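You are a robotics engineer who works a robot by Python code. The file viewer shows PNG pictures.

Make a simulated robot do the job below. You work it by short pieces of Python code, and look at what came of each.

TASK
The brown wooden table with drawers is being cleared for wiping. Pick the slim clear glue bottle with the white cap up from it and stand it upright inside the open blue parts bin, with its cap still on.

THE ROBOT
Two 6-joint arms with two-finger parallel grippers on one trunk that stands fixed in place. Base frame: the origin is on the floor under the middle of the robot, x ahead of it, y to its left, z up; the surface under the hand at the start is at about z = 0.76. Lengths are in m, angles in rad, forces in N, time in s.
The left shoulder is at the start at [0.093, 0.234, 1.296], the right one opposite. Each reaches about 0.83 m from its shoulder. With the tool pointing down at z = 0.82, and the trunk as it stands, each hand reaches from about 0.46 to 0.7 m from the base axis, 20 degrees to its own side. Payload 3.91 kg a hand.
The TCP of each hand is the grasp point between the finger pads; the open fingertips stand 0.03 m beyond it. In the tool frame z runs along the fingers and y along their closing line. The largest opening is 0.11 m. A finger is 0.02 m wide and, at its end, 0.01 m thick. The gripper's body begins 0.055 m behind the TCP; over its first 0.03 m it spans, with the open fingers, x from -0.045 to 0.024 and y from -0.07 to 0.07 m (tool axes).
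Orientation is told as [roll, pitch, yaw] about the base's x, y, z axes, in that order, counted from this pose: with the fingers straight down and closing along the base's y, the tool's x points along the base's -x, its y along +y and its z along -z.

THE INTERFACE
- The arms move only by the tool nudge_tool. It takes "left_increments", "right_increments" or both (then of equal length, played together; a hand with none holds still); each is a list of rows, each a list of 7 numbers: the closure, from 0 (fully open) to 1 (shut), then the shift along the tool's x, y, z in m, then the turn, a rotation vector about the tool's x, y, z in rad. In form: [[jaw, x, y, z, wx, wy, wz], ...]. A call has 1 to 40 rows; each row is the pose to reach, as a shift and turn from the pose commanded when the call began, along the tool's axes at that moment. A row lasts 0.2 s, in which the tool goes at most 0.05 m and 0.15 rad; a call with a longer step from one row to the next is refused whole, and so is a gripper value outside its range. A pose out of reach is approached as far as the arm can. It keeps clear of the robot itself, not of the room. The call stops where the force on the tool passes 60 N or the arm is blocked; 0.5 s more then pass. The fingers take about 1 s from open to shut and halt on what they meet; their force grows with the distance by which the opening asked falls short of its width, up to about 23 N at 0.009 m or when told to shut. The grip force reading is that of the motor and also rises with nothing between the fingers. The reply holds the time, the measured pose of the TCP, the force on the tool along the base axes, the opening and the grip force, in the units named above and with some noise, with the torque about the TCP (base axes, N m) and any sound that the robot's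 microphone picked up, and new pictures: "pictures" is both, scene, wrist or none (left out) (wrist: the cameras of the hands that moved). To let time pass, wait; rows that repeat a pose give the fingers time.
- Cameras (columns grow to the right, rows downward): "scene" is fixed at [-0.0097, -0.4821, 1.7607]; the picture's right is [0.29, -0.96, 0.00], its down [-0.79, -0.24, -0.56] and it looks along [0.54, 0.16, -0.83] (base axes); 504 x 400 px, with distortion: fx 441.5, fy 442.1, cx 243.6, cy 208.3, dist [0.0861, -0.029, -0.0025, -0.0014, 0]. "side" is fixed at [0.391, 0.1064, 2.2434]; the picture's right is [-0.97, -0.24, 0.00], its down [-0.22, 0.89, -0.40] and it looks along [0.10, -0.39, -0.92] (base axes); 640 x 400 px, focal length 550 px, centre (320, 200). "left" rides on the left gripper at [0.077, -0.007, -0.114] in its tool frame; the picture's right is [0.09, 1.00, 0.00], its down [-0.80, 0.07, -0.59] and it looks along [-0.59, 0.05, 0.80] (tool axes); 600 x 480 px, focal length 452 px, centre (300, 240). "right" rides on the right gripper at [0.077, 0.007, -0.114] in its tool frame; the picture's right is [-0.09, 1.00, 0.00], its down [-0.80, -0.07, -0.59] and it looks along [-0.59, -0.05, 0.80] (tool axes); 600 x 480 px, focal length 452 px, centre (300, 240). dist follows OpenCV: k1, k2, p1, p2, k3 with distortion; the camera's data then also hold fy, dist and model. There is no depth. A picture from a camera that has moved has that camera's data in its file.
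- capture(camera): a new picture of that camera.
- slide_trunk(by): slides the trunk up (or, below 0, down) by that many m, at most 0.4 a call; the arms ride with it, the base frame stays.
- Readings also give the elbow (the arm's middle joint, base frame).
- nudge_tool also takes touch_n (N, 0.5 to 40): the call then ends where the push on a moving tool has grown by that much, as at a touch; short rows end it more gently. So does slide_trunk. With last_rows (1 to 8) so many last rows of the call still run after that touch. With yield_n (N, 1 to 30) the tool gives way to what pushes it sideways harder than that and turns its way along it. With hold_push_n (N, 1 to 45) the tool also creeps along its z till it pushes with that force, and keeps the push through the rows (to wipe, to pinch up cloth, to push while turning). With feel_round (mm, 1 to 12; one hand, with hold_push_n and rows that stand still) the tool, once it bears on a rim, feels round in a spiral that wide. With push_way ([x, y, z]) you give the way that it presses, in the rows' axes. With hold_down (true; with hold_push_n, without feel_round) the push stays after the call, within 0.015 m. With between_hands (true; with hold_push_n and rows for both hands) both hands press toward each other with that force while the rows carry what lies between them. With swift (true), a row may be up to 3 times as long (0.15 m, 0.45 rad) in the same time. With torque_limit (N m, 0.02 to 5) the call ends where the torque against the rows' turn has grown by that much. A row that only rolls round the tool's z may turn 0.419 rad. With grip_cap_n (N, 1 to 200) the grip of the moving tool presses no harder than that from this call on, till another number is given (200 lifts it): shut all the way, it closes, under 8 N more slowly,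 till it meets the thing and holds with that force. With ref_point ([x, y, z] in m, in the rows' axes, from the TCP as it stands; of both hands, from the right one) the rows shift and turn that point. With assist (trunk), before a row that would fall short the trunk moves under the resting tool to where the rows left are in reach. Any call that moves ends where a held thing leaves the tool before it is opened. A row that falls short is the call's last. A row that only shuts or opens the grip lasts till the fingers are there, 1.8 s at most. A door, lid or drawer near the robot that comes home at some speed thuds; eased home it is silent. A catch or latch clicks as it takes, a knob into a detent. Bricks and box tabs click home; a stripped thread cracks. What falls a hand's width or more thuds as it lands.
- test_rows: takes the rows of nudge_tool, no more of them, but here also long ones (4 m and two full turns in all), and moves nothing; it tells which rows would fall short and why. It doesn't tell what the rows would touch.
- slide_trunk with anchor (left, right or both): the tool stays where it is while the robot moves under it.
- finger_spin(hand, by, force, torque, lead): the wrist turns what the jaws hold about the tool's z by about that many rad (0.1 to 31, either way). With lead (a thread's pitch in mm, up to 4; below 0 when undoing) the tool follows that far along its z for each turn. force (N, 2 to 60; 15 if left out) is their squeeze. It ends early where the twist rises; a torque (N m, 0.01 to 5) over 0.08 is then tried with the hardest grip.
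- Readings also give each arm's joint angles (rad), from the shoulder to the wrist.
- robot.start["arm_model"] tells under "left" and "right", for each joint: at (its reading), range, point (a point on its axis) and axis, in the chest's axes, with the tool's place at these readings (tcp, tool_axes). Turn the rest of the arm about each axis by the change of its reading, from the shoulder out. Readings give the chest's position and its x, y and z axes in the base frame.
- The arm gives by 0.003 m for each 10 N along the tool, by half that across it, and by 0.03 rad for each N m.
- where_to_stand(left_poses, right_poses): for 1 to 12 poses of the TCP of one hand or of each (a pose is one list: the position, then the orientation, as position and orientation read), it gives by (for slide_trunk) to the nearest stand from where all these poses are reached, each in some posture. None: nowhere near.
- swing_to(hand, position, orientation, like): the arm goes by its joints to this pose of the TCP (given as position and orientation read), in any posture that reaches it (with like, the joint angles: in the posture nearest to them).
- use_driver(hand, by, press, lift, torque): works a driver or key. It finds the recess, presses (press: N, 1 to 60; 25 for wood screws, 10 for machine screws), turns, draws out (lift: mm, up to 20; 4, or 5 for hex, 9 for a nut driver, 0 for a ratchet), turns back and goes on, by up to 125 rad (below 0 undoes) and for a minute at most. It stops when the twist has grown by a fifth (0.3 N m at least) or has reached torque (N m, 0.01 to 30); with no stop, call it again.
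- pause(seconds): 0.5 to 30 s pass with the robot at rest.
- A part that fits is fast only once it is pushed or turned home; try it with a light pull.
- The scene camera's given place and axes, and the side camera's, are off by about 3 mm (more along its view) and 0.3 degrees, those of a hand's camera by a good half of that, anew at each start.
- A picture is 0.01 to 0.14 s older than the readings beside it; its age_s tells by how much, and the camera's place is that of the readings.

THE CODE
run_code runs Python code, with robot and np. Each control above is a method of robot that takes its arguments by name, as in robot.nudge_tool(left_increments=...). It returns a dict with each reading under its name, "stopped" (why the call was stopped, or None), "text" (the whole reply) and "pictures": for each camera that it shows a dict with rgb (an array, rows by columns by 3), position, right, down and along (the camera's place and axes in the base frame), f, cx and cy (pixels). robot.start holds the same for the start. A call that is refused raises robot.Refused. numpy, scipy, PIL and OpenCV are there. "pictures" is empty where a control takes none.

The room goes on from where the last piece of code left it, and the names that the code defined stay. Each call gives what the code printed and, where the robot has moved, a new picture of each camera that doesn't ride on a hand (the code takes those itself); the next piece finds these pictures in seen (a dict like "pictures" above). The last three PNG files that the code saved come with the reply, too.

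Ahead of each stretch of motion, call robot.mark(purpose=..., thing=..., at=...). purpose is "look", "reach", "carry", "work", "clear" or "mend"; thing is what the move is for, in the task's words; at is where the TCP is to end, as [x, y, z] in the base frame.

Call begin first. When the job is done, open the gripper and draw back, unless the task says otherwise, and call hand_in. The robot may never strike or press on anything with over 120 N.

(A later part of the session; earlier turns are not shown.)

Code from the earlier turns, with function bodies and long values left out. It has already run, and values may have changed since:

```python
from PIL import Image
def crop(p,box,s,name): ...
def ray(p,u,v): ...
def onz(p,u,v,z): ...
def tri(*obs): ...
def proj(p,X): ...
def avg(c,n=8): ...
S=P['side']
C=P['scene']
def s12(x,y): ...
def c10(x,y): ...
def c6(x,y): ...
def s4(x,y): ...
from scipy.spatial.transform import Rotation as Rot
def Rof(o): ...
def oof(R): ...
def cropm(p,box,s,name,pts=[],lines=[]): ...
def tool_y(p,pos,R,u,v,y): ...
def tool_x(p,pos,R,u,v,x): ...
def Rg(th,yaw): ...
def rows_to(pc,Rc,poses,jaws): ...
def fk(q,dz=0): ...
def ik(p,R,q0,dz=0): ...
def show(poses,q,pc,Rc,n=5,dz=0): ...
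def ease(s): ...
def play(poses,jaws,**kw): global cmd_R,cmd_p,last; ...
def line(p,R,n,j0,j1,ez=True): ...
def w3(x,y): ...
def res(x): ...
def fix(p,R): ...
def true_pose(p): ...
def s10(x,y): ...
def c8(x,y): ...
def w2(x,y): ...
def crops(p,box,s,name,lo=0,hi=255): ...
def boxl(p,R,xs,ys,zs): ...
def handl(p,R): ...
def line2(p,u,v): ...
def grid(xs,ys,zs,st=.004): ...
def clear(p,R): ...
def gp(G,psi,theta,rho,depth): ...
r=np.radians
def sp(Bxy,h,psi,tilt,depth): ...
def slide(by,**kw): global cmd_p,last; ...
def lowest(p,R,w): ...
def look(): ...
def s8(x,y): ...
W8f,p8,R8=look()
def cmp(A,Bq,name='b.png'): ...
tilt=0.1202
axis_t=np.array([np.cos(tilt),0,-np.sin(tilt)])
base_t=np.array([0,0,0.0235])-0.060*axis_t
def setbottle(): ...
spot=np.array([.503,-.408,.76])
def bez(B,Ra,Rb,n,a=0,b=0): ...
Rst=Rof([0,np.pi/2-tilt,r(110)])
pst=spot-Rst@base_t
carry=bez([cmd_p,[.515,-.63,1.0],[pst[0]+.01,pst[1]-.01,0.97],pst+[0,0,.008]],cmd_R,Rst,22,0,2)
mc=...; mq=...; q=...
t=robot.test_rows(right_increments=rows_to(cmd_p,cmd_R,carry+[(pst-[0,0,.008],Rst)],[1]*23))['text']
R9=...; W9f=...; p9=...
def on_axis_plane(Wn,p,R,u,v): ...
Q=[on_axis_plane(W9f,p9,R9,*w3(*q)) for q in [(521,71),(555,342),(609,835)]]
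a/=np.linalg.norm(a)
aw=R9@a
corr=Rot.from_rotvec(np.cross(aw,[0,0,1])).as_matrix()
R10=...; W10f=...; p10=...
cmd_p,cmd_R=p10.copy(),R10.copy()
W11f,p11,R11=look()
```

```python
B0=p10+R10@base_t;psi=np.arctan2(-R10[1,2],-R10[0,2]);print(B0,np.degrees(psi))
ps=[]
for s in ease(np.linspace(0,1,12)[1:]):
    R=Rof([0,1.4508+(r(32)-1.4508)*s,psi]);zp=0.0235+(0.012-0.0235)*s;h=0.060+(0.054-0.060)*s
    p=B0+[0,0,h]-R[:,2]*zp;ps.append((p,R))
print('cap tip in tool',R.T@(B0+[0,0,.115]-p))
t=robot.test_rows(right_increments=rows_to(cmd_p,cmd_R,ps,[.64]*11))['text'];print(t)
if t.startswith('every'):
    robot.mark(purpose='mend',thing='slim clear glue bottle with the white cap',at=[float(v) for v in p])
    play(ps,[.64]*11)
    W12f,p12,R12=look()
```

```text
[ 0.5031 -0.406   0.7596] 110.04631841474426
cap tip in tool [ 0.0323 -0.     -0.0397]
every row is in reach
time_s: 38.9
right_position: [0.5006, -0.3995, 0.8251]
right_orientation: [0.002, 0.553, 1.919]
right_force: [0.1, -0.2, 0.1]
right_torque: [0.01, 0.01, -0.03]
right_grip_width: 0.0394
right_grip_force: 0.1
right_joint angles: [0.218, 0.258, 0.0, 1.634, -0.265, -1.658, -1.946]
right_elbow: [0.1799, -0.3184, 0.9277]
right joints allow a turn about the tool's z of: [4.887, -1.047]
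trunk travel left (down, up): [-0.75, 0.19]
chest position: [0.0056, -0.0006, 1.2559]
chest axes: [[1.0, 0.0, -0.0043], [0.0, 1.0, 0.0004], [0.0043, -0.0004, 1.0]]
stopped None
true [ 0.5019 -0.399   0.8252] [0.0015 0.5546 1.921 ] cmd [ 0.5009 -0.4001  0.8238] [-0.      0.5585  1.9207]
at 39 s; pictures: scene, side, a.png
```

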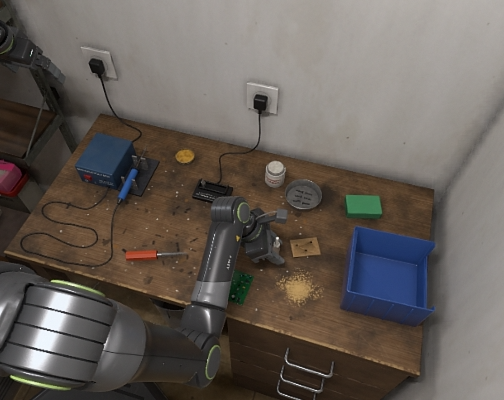

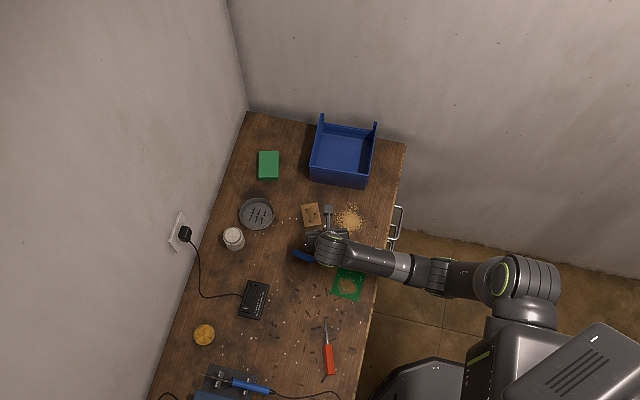

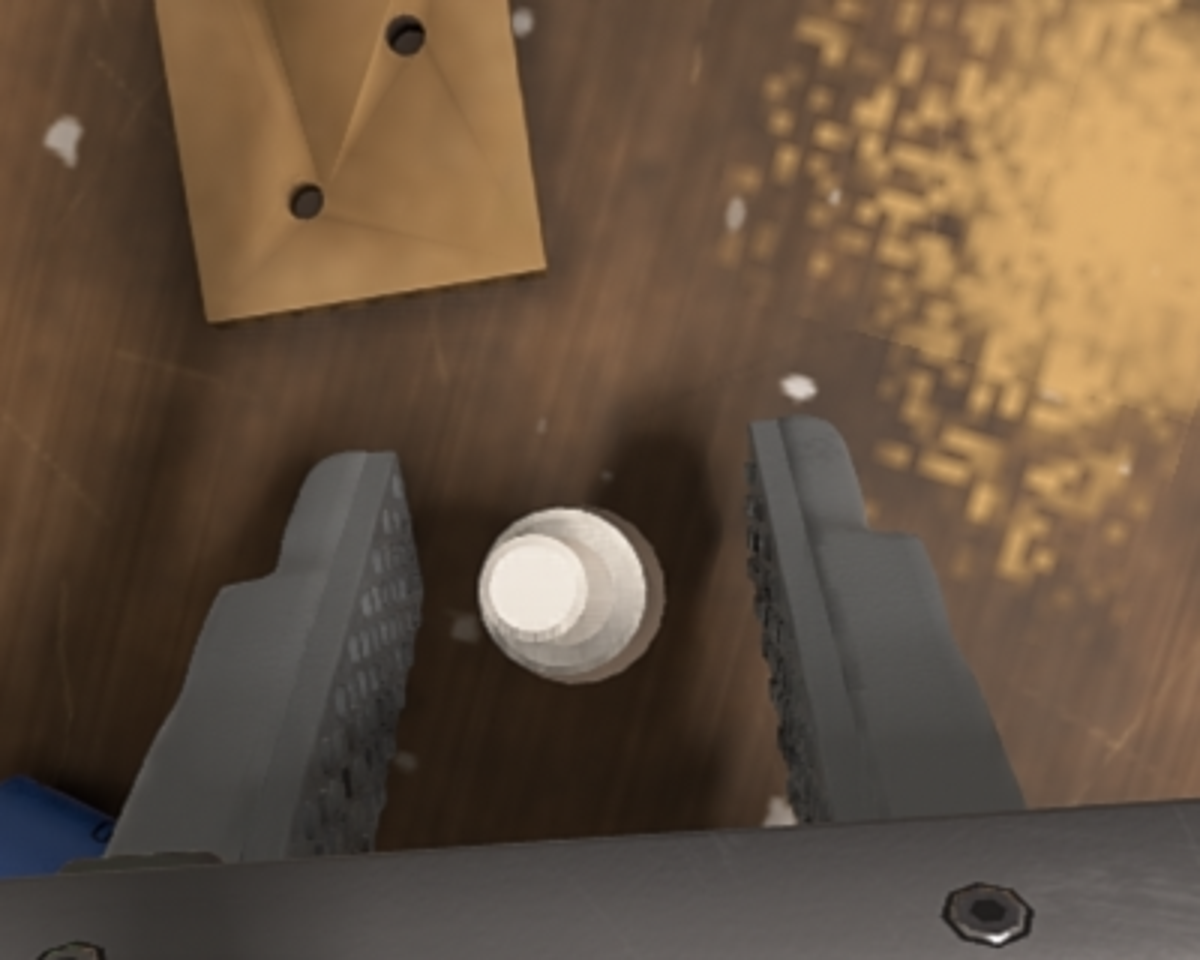

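```python
tip,e=tri((W12f,*w3(536,583)),(W11f,*w3(524,70)));print('tip',tip,e,R12.T@(tip-p12))
Bn=np.array([tip[0],tip[1],B0[2]]);print('axis at .054',R12.T@(Bn+[0,0,.054]-p12))
play([(cmd_p,cmd_R)]*3,[0.76,0.82,1])
W13f,p13,R13=look();cmp(W12f,W13f)
```

```text
tip [ 0.5039 -0.4049  0.8712] [0.0004, 0.0004] [ 0.0295  0.0002 -0.0357]
axis at .054 [-0.0008  0.0001  0.0132]
time_s: 40.8
right_position: [0.5006, -0.4008, 0.8248]
right_orientation: [0.009, 0.554, 1.923]
right_force: [-0.5, 0.4, 0.3]
right_mean force: [0.07, 0.12, -0.15]
right_torque: [-0.01, 0.0, -0.04]
right_grip_width: 0.0168
right_grip_force: 16.6
right_joint angles: [0.218, 0.258, 0.0, 1.632, -0.269, -1.66, -1.948]
right_elbow: [0.1799, -0.3184, 0.9277]
right joints allow a turn about the tool's z of: [4.887, -1.047]
trunk travel left (down, up): [-0.75, 0.19]
chest position: [0.0056, -0.0005, 1.2559]
chest axes: [[1.0, 0.0, -0.0043], [0.0, 1.0, 0.0003], [0.0043, -0.0003, 1.0]]
stopped None
true [ 0.4995 -0.4003  0.8254] [0.0084 0.5561 1.9244] cmd [ 0.5009 -0.4001  0.8238] [-0.      0.5585  1.9207]
at 41 s; pictures: scene, side, a.png, b.png
```

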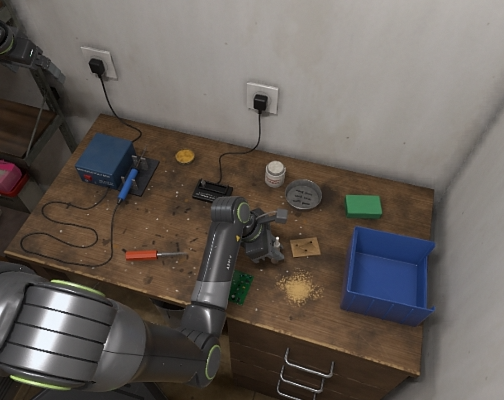

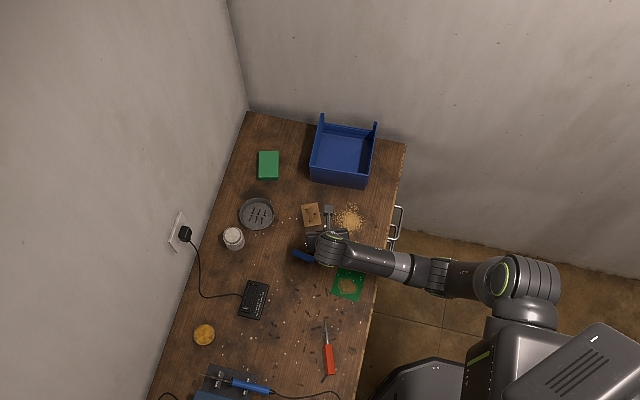

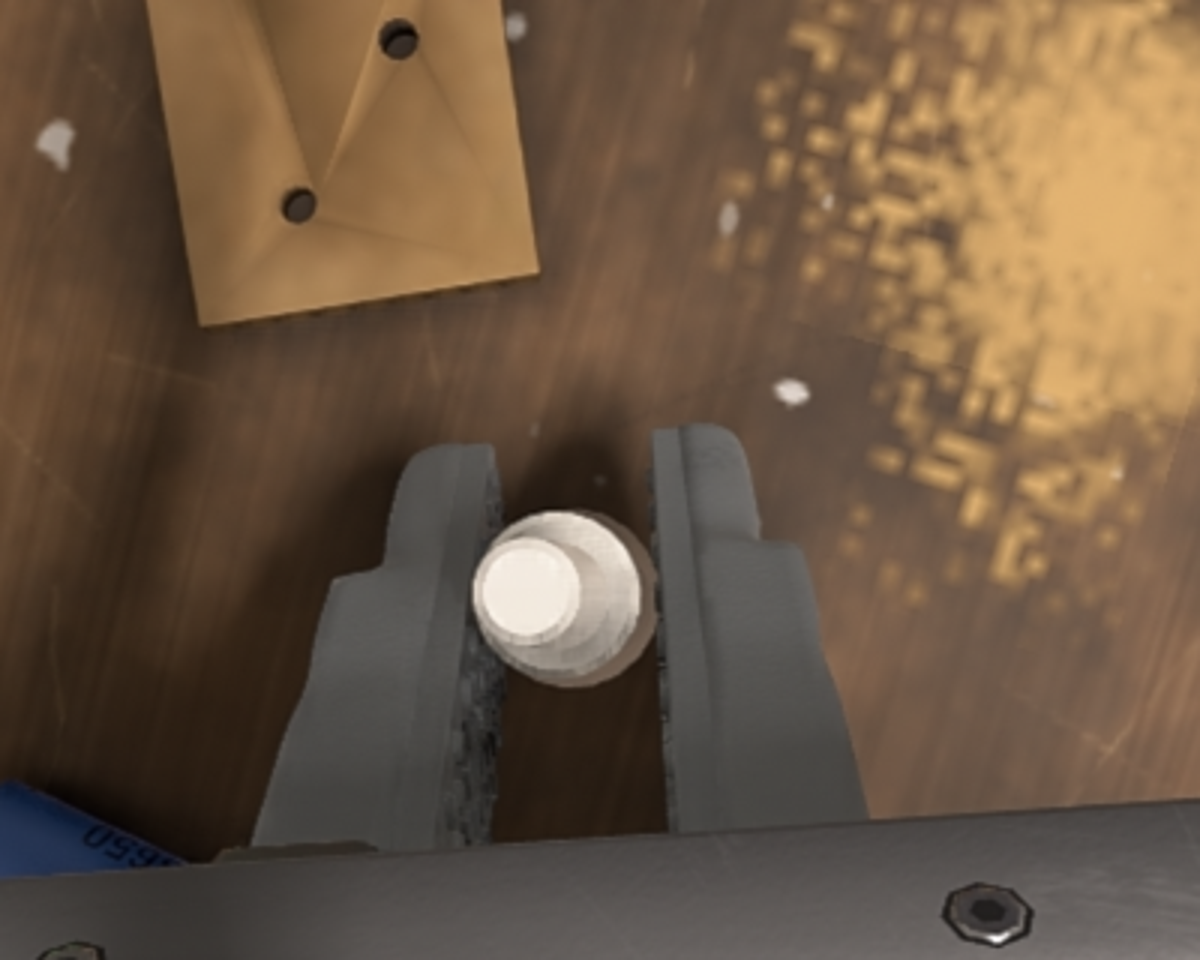

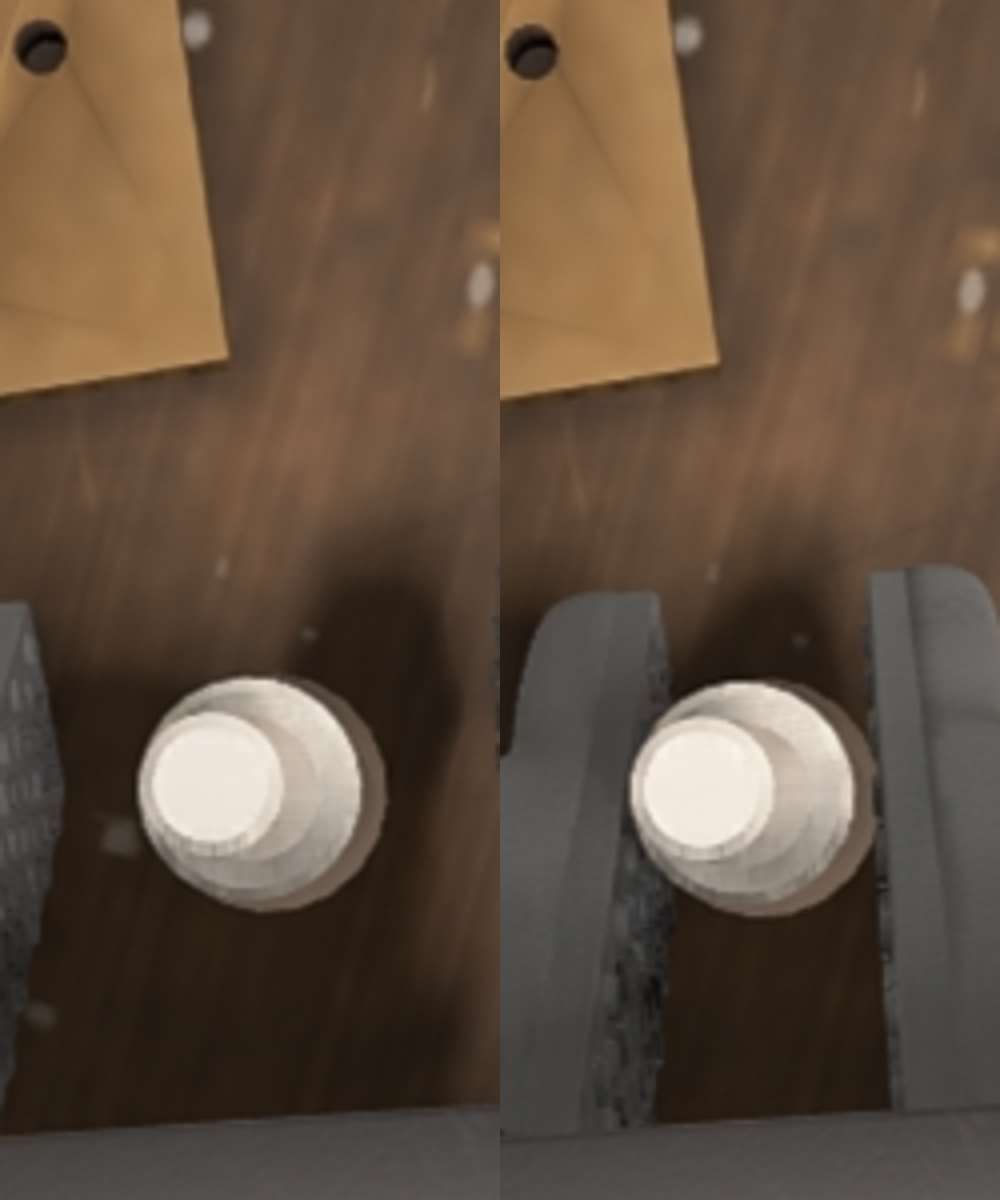

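```python
axis_t=R13.T@np.array([0,0,1.]);base_t=R13.T@(Bn-p13);base_t[1]=0;setbottle();print(axis_t,base_t)
Rfin=Rot.from_euler('z',r(-16)).as_matrix()@cmd_R
goal=np.array([.514,-.699,.7635]);pfin=goal-Rfin@base_t;print(pfin)
carry=bez([cmd_p,[.50,-.405,1.01],[.516,-.715,1.05],pfin+[0,0,.008]],cmd_R,Rfin,22,2,5)
q=last['right_joint angles'];pv,Rv=cmd_p,cmd_R
for p,R in carry+[(pfin-[0,0,.004],Rfin)]:
    q,e=ik(p,R,q);c=clear(p,R);k=min(c,key=lambda k:c[k][0])
    print(p,round(np.linalg.norm(p-pv),3),q.round(2),k,c[k]);pv,Rv=p,R
print(c)
print(robot.test_rows(right_increments=rows_to(cmd_p,cmd_R,carry+[(pfin-[0,0,.008],Rfin)],[1]*23))['text'])
```

```text
[ 0.5279  0.0072 -0.8493] [-0.0298  0.      0.0589]
[ 0.5136 -0.6931  0.8293]
[ 0.5009 -0.4002  0.8266] 0.003 [ 0.22  0.26  0.    1.63 -0.27 -1.66 -1.95] fing (147, 'left')
[ 0.5009 -0.4007  0.8349] 0.008 [ 0.23  0.26  0.    1.65 -0.27 -1.69 -1.95] fing (146, 'left')
[ 0.5009 -0.4026  0.8481] 0.013 [ 0.24  0.28  0.    1.68 -0.25 -1.73 -1.96] fing (144, 'left')
[ 0.501  -0.4067  0.8653] 0.018 [ 0.25  0.3   0.    1.72 -0.23 -1.78 -1.96] fing (140, 'left')
[ 0.5013 -0.4144  0.8853] 0.021 [ 0.28  0.34  0.    1.75 -0.2  -1.84 -1.95] fing (133, 'left')
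[ 0.5018 -0.4266  0.9066] 0.025 [ 0.3   0.4   0.    1.77 -0.15 -1.9  -1.94] fing (122, 'left')
[ 0.5025 -0.444   0.9277] 0.027 [ 0.32  0.47  0.    1.78 -0.08 -1.95 -1.91] fing (109, 'left')
[ 0.5036 -0.4667  0.9469] 0.03 [ 0.35  0.55  0.    1.77  0.   -1.97 -1.88] fing (97, 'left')
[ 0.5048 -0.4939  0.9629] 0.032 [ 0.36  0.64  0.    1.74  0.1  -1.97 -1.85] bottle (73, 'left')
[ 0.5063 -0.5245  0.9743] 0.033 [ 0.38  0.73  0.    1.69  0.18 -1.94 -1.83] bottle (51, 'left')
[ 0.5078 -0.5566  0.9801] 0.033 [ 0.38  0.8   0.    1.62  0.24 -1.89 -1.82] bottle (40, 'left')
[ 0.5093 -0.5884  0.9799] 0.032 [ 0.39  0.85  0.    1.53  0.28 -1.82 -1.83] bottle (39, 'lip')
[ 0.5107 -0.6178  0.9736] 0.03 [ 0.4   0.89  0.    1.43  0.3  -1.75 -1.85] bottle (41, 'lip')
[ 0.5119 -0.6431  0.9617] 0.028 [ 0.41  0.9   0.    1.32  0.31 -1.67 -1.87] bottle (55, 'lip')
[ 0.5128 -0.6634  0.9451] 0.026 [ 0.42  0.89  0.    1.22  0.3  -1.59 -1.89] fing (65, 'far')
[ 0.5134 -0.678   0.9254] 0.025 [ 0.44  0.88  0.    1.12  0.28 -1.51 -1.9 ] fing (56, 'far')
[ 0.5137 -0.6874  0.9041] 0.023 [ 0.45  0.85  0.    1.03  0.25 -1.44 -1.91] bottle (43, 'front')
[ 0.5138 -0.6923  0.8832] 0.021 [ 0.46  0.83  0.    0.95  0.23 -1.37 -1.92] bottle (37, 'front')
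[ 0.5138 -0.6941  0.8646] 0.019 [ 0.47  0.81  0.    0.89  0.21 -1.31 -1.92] fing (30, 'front')
[ 0.5137 -0.694   0.8499] 0.015 [ 0.47  0.79  0.    0.84  0.19 -1.26 -1.92] body (22, 'near')
[ 0.5136 -0.6934  0.8405] 0.009 [ 0.48  0.78  0.    0.81  0.18 -1.24 -1.92] body (20, 'near')
[ 0.5136 -0.6931  0.8373] 0.003 [ 0.48  0.77  0.    0.8   0.18 -1.23 -1.92] body (20, 'near')
[ 0.5136 -0.6931  0.8253] 0.012 [ 0.49  0.76  0.    0.75  0.16 -1.19 -1.92] prot (16, 'lip')
{'body': (20, 'near'), 'prot': (16, 'lip'), 'cam': (81, 'wall'), 'wrist': (22, 'lip'), 'fing': (27, 'front'), 'bottle': (36, 'front')}
every row is in reach
at 41 s; pictures: scene, side
```

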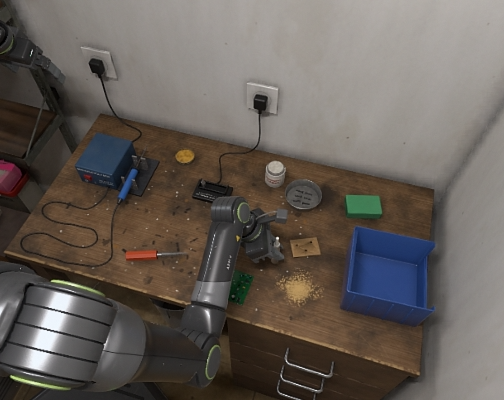

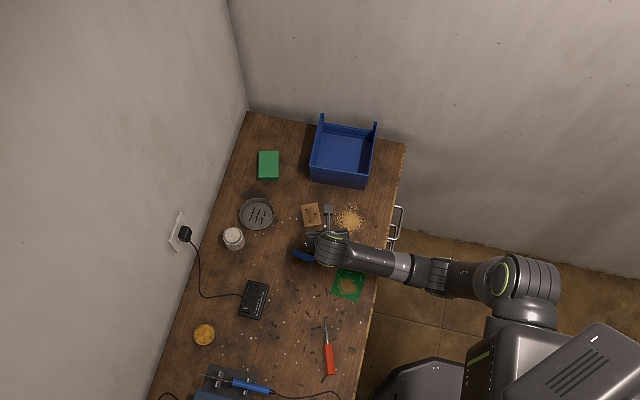

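```python
carry=bez([cmd_p,[.50,-.415,0.995],[.516,-.715,1.05],pfin+[0,0,.006]],cmd_R,Rfin,22,3,5)
robot.mark(purpose='carry',thing='slim clear glue bottle with the white cap',at=[float(v) for v in pfin])
play(carry,[1]*22)
W14f,p14,R14=look();cmp(W13f,W14f);print('axis',R14@axis_t,'base',p14+R14@base_t)
```

```text
time_s: 46.5
right_position: [0.5142, -0.694, 0.8371]
right_orientation: [0.002, 0.556, 1.644]
right_force: [-0.7, -0.2, -0.6]
right_torque: [0.03, -0.02, 0.0]
right_grip_width: 0.0167
right_grip_force: 15.3
right_joint angles: [0.469, 0.777, 0.0, 0.813, 0.19, -1.23, -1.922]
right_elbow: [0.2397, -0.4728, 1.0482]
right joints allow a turn about the tool's z of: [4.887, -1.047]
trunk travel left (down, up): [-0.75, 0.19]
chest position: [0.0061, -0.0017, 1.2567]
chest axes: [[1.0, 0.0, -0.0046], [0.0, 1.0, 0.0015], [0.0046, -0.0015, 1.0]]
stopped None
true [ 0.5132 -0.6934  0.8361] [0.0045 0.5558 1.6478] cmd [ 0.5136 -0.6931  0.8353] [-0.      0.5585  1.6414]
axis [-0.0033 -0.0006  1.    ] base [ 0.5133 -0.6991  0.7703]
at 47 s; pictures: scene, side, a.png, b.png
```

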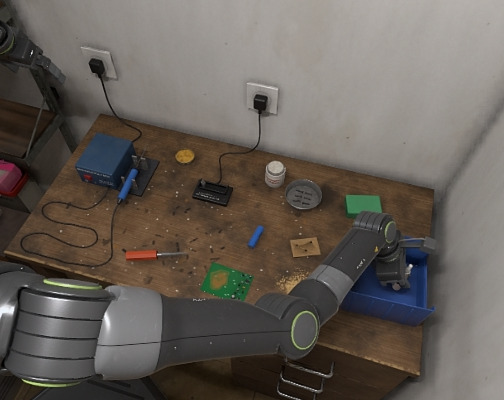

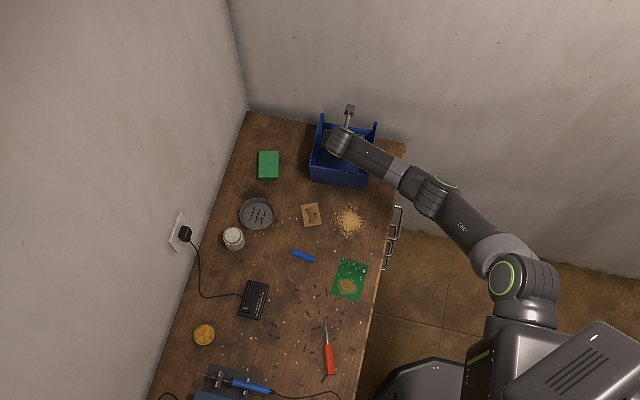

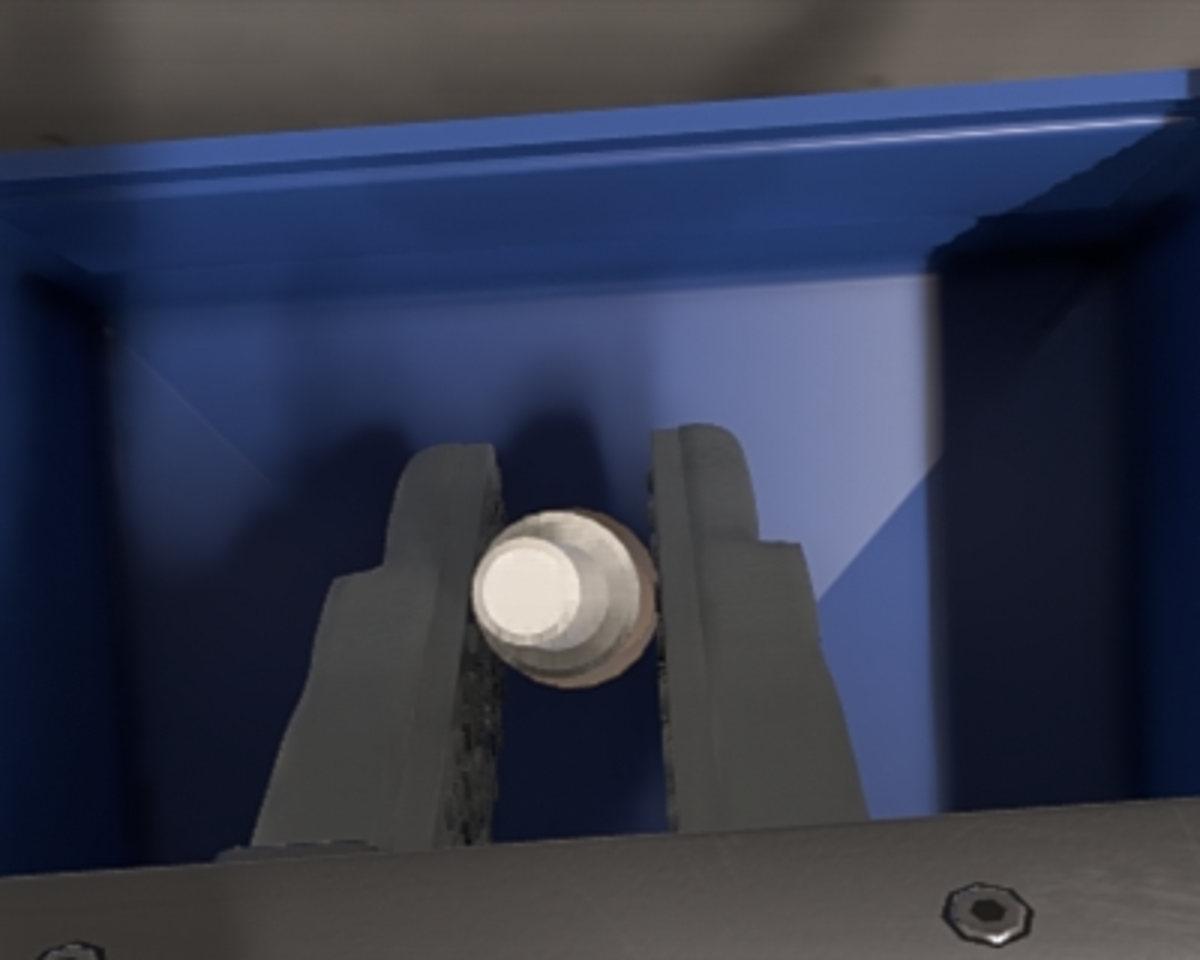

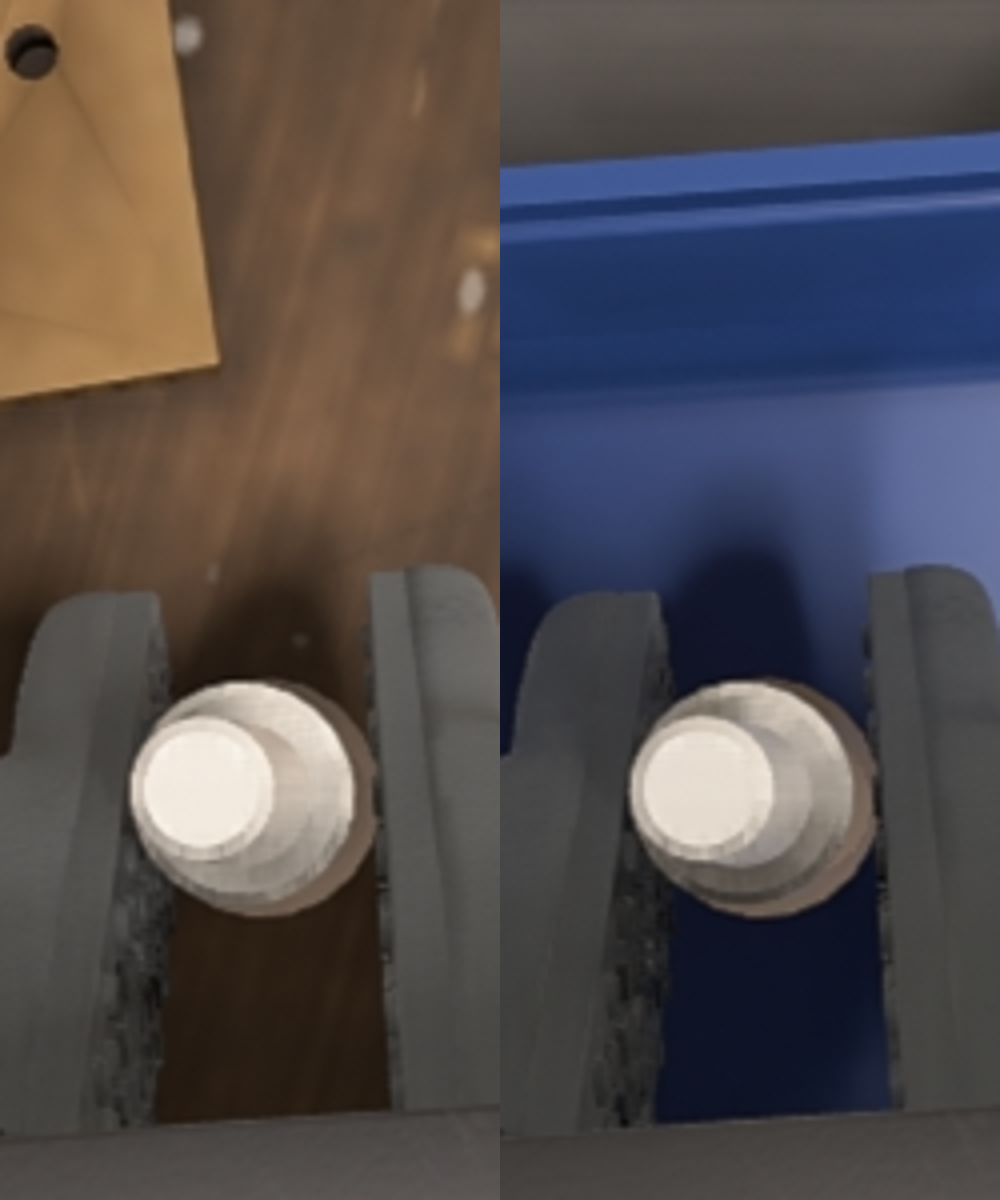

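```python
ps=[(cmd_p-[0,0,d],cmd_R) for d in [.002,.004,.005,.006,.007,.008,.009,.010,.011,.012,.013]]
play(ps,[1]*len(ps),touch_n=2)
W15f,p15,R15=look();print('axis',R15@axis_t,'base',p15+R15@base_t)
```

```text
time_s: 48.6
right_position: [0.5122, -0.6927, 0.8273]
right_orientation: [0.002, 0.553, 1.647]
right_force: [-0.4, 0.3, -0.5]
right_torque: [-0.04, -0.04, 0.01]
right_grip_width: 0.0167
right_grip_force: 15.3
right_joint angles: [0.476, 0.766, 0.0, 0.784, 0.18, -1.208, -1.922]
right_elbow: [0.2454, -0.4653, 1.0437]
right joints allow a turn about the tool's z of: [4.887, -1.047]
trunk travel left (down, up): [-0.75, 0.19]
chest position: [0.0061, -0.0017, 1.2566]
chest axes: [[1.0, 0.0, -0.0046], [0.0, 1.0, 0.0015], [0.0046, -0.0015, 1.0]]
stopped in row 8 (right hand): the force on the tool changed by as much as was asked; the commanded pose now lies on the row's line, as far along as the tool got
stopped stopped in row 8 (right hand): the force on the tool changed by as much as was asked; the commanded pose now lies on the row's line, as far along as the tool got
true [ 0.5128 -0.6926  0.8271] [0.0029 0.5535 1.6471] cmd [ 0.5122 -0.6927  0.8273] [0.002 0.553 1.647]
axis [-0.0045 -0.003   1.    ] base [ 0.5131 -0.6983  0.7613]
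at 49 s; pictures: scene, side, a.png
```

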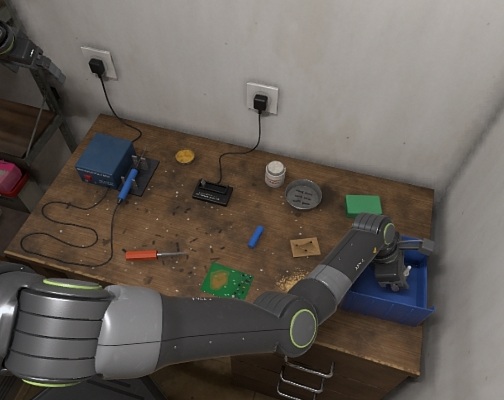

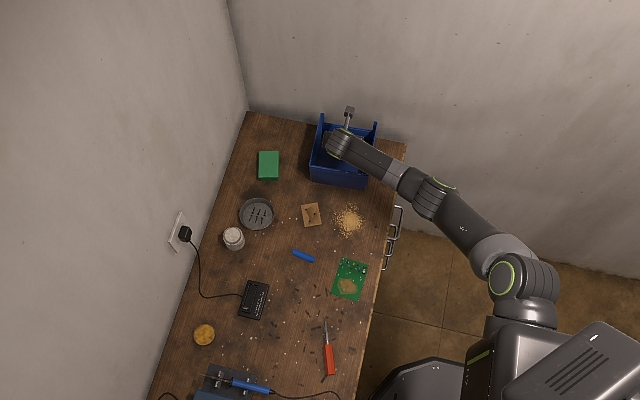

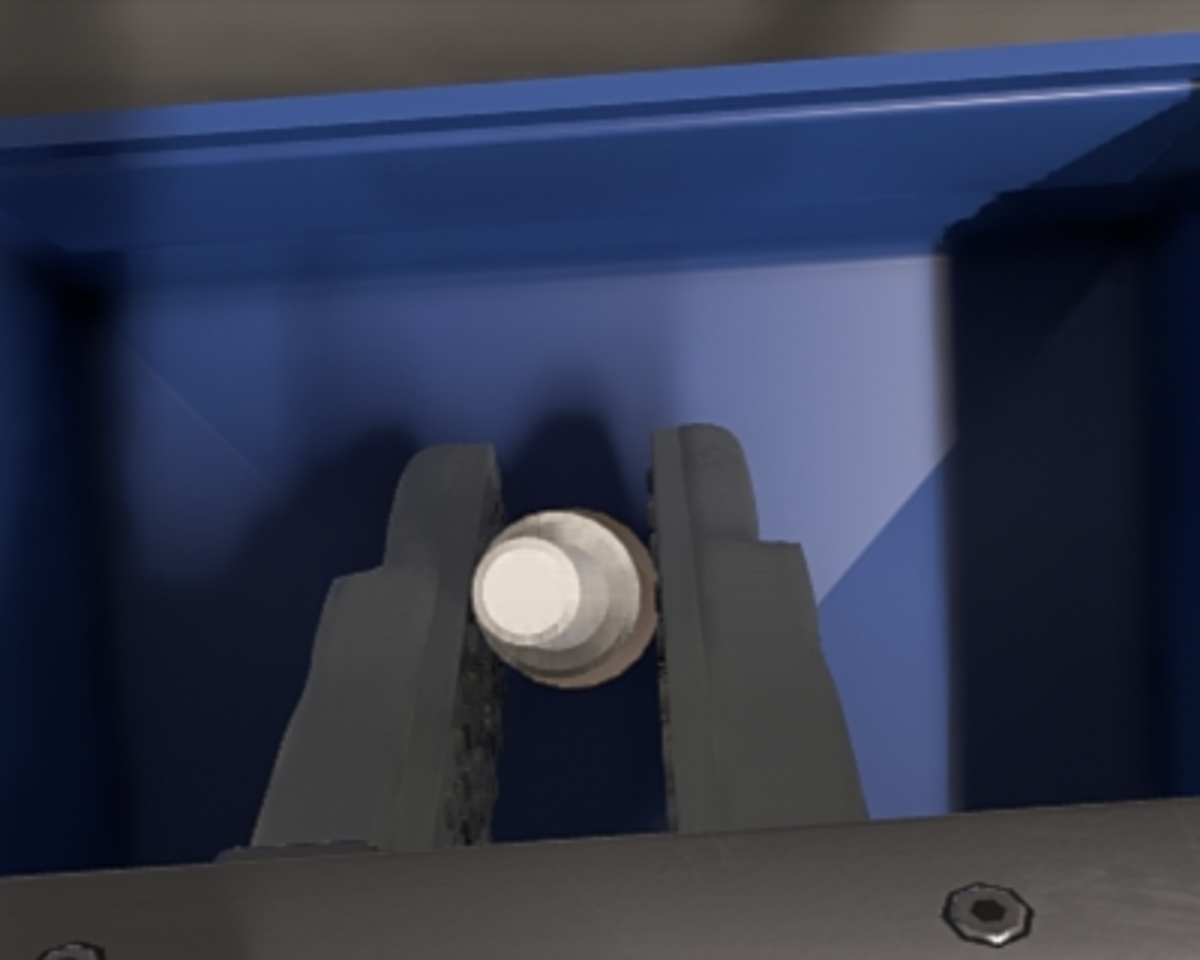

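```python
cmd_p,cmd_R=p15.copy(),R15.copy()
end=np.array([0.505,-0.585,0.975])
out=bez([cmd_p,cmd_p+[0,.01,.08],end+[0,-.06,-.01],end],cmd_R,cmd_R,12)
print(min(min(v[0] for k,v in clear(p,R).items() if k!='bottle') for p,R in out))
jo=[0.6 if p[2]<0.925 else max(0,0.6-0.6*(p[2]-0.925)/0.045) for p,R in out]
ps=[(cmd_p,cmd_R)]*3+out;js=[0.84,0.78,0.6]+jo
t=robot.test_rows(right_increments=rows_to(cmd_p,cmd_R,ps,js))['text'];print(t)
if t.startswith('every'):
    robot.mark(purpose='clear',thing='slim clear glue bottle with the white cap',at=[float(v) for v in end])
    play(ps,js)
    W16f,p16,R16=look();crops(W16f,(0,0,600,320),2,'a.png')
    C16=avg('scene');S16=avg('side');crop(C16,(330,200,450,330),8,'b.png')
    im=Image.new('RGB',(1200,1200))
    for i,w in enumerate((S,S16)): im.paste(Image.fromarray(w['rgb']).crop((130,100,430,400)).resize((600,600),Image.BICUBIC),(600*i,0))
    for i,w in enumerate((C,C16)): im.paste(Image.fromarray(w['rgb']).crop((0,0,450,400)).resize((600,533),Image.BICUBIC),(600*i,600))
    im.save('c.png')
```

```text
19
every row is in reach
time_s: 53.0
right_position: [0.5058, -0.5852, 0.975]
right_orientation: [0.002, 0.558, 1.646]
right_force: [-0.2, 0.2, 0.3]
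right_torque: [0.0, 0.0, -0.03]
right_grip_width: 0.1095
right_grip_force: 0.0
right_joint angles: [0.393, 0.841, 0.0, 1.531, 0.262, -1.866, -1.766]
right_elbow: [0.2198, -0.4893, 1.0519]
right joints allow a turn about the tool's z of: [4.712, -1.222]
trunk travel left (down, up): [-0.75, 0.19]
chest position: [0.0059, -0.0014, 1.2567]
chest axes: [[1.0, 0.0, -0.0045], [0.0, 1.0, 0.0013], [0.0045, -0.0013, 1.0]]
stopped None
true [ 0.5061 -0.5853  0.9756] [0.0035 0.5575 1.647 ] cmd [ 0.505 -0.585  0.975] [0.0029 0.5535 1.6471]
at 53 s; pictures: scene, side, a.png, b.png, c.png
```

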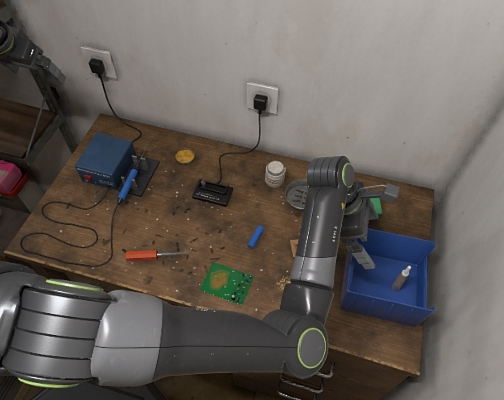

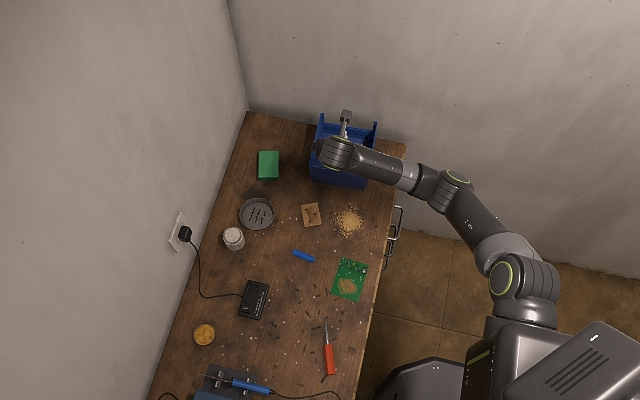

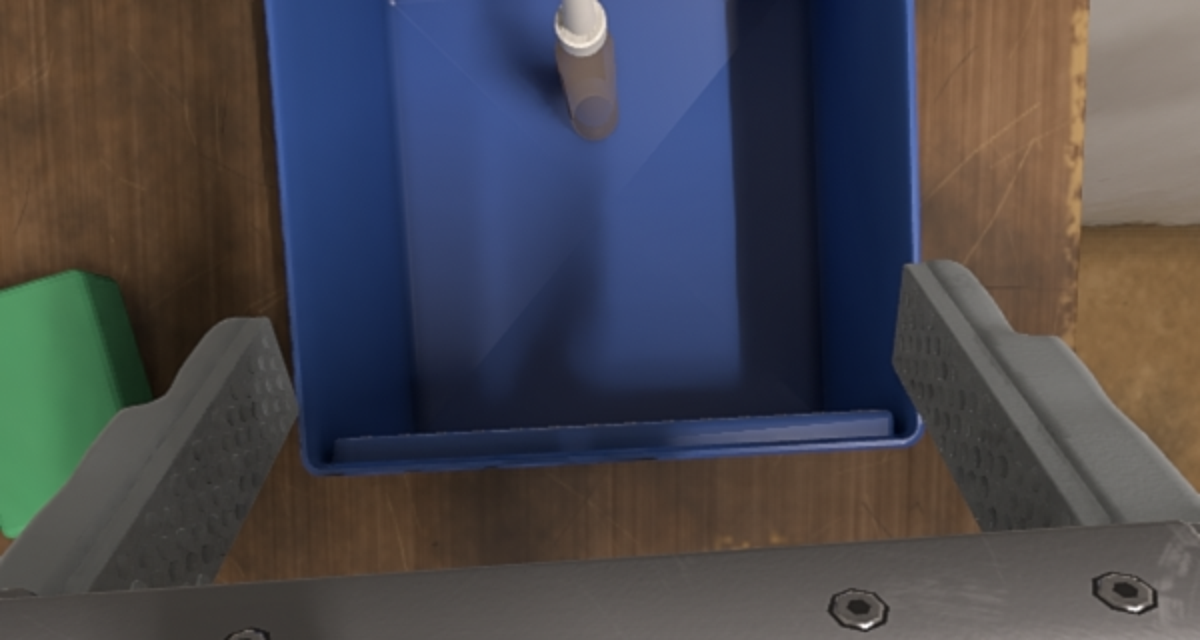

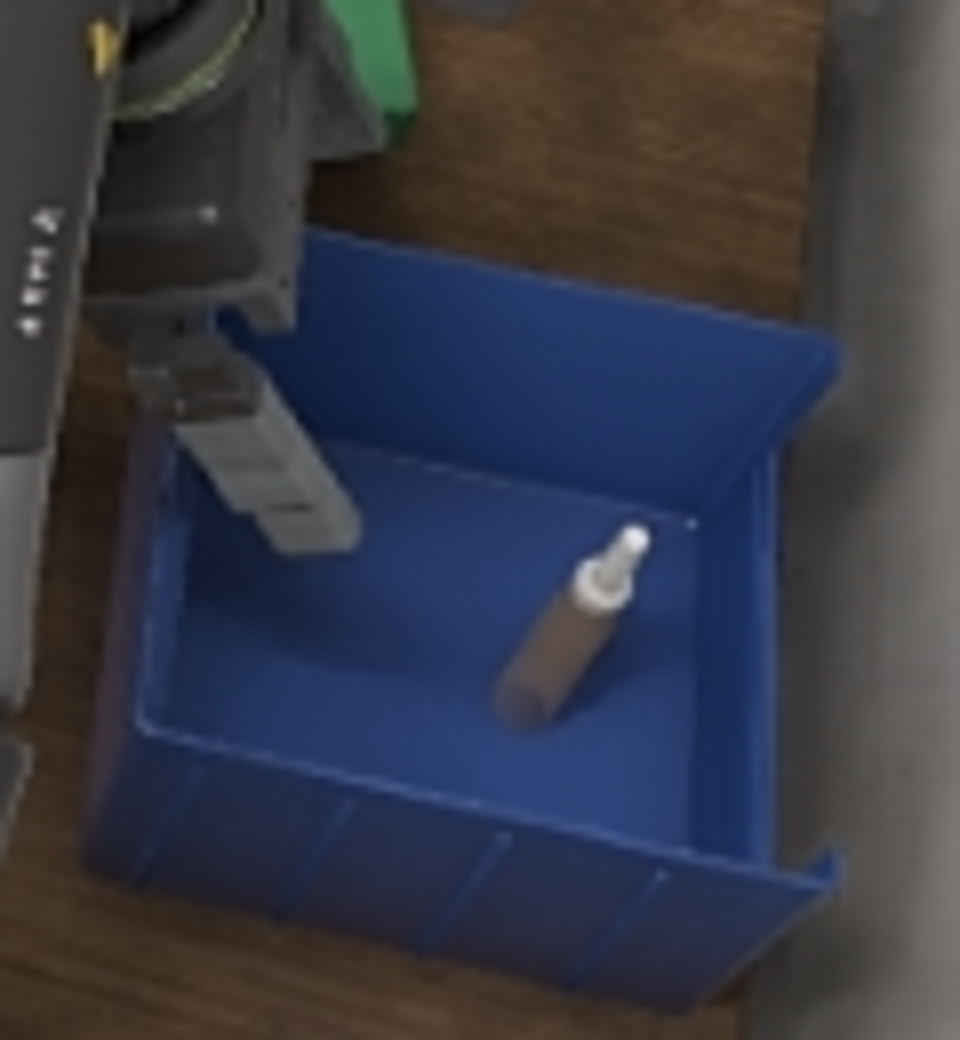

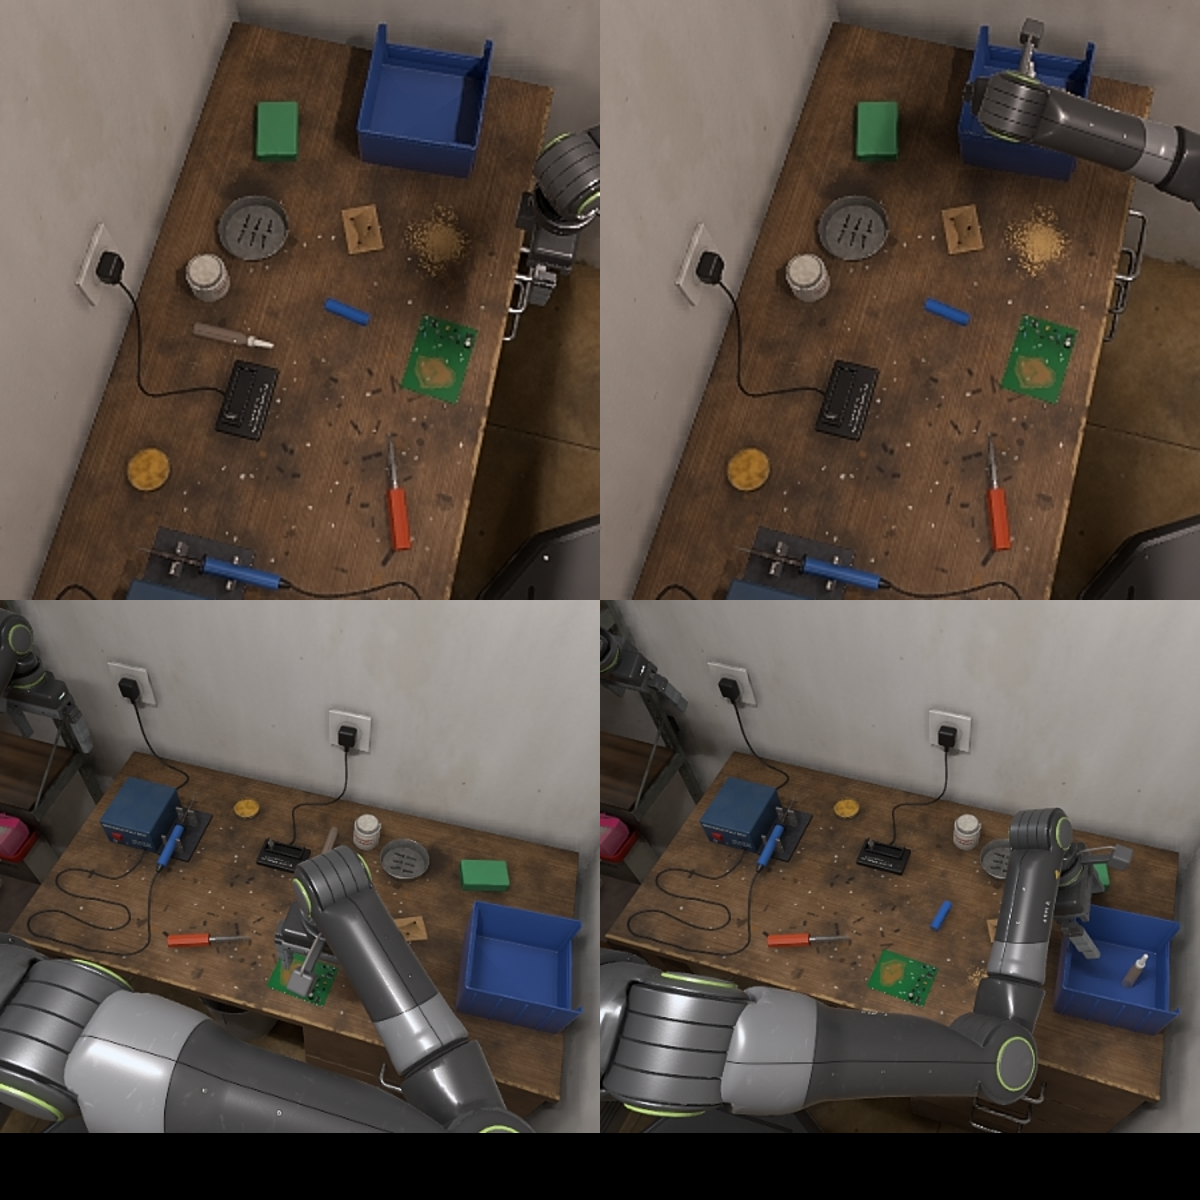

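Request:
hand_in()

```text
Handed in.
```

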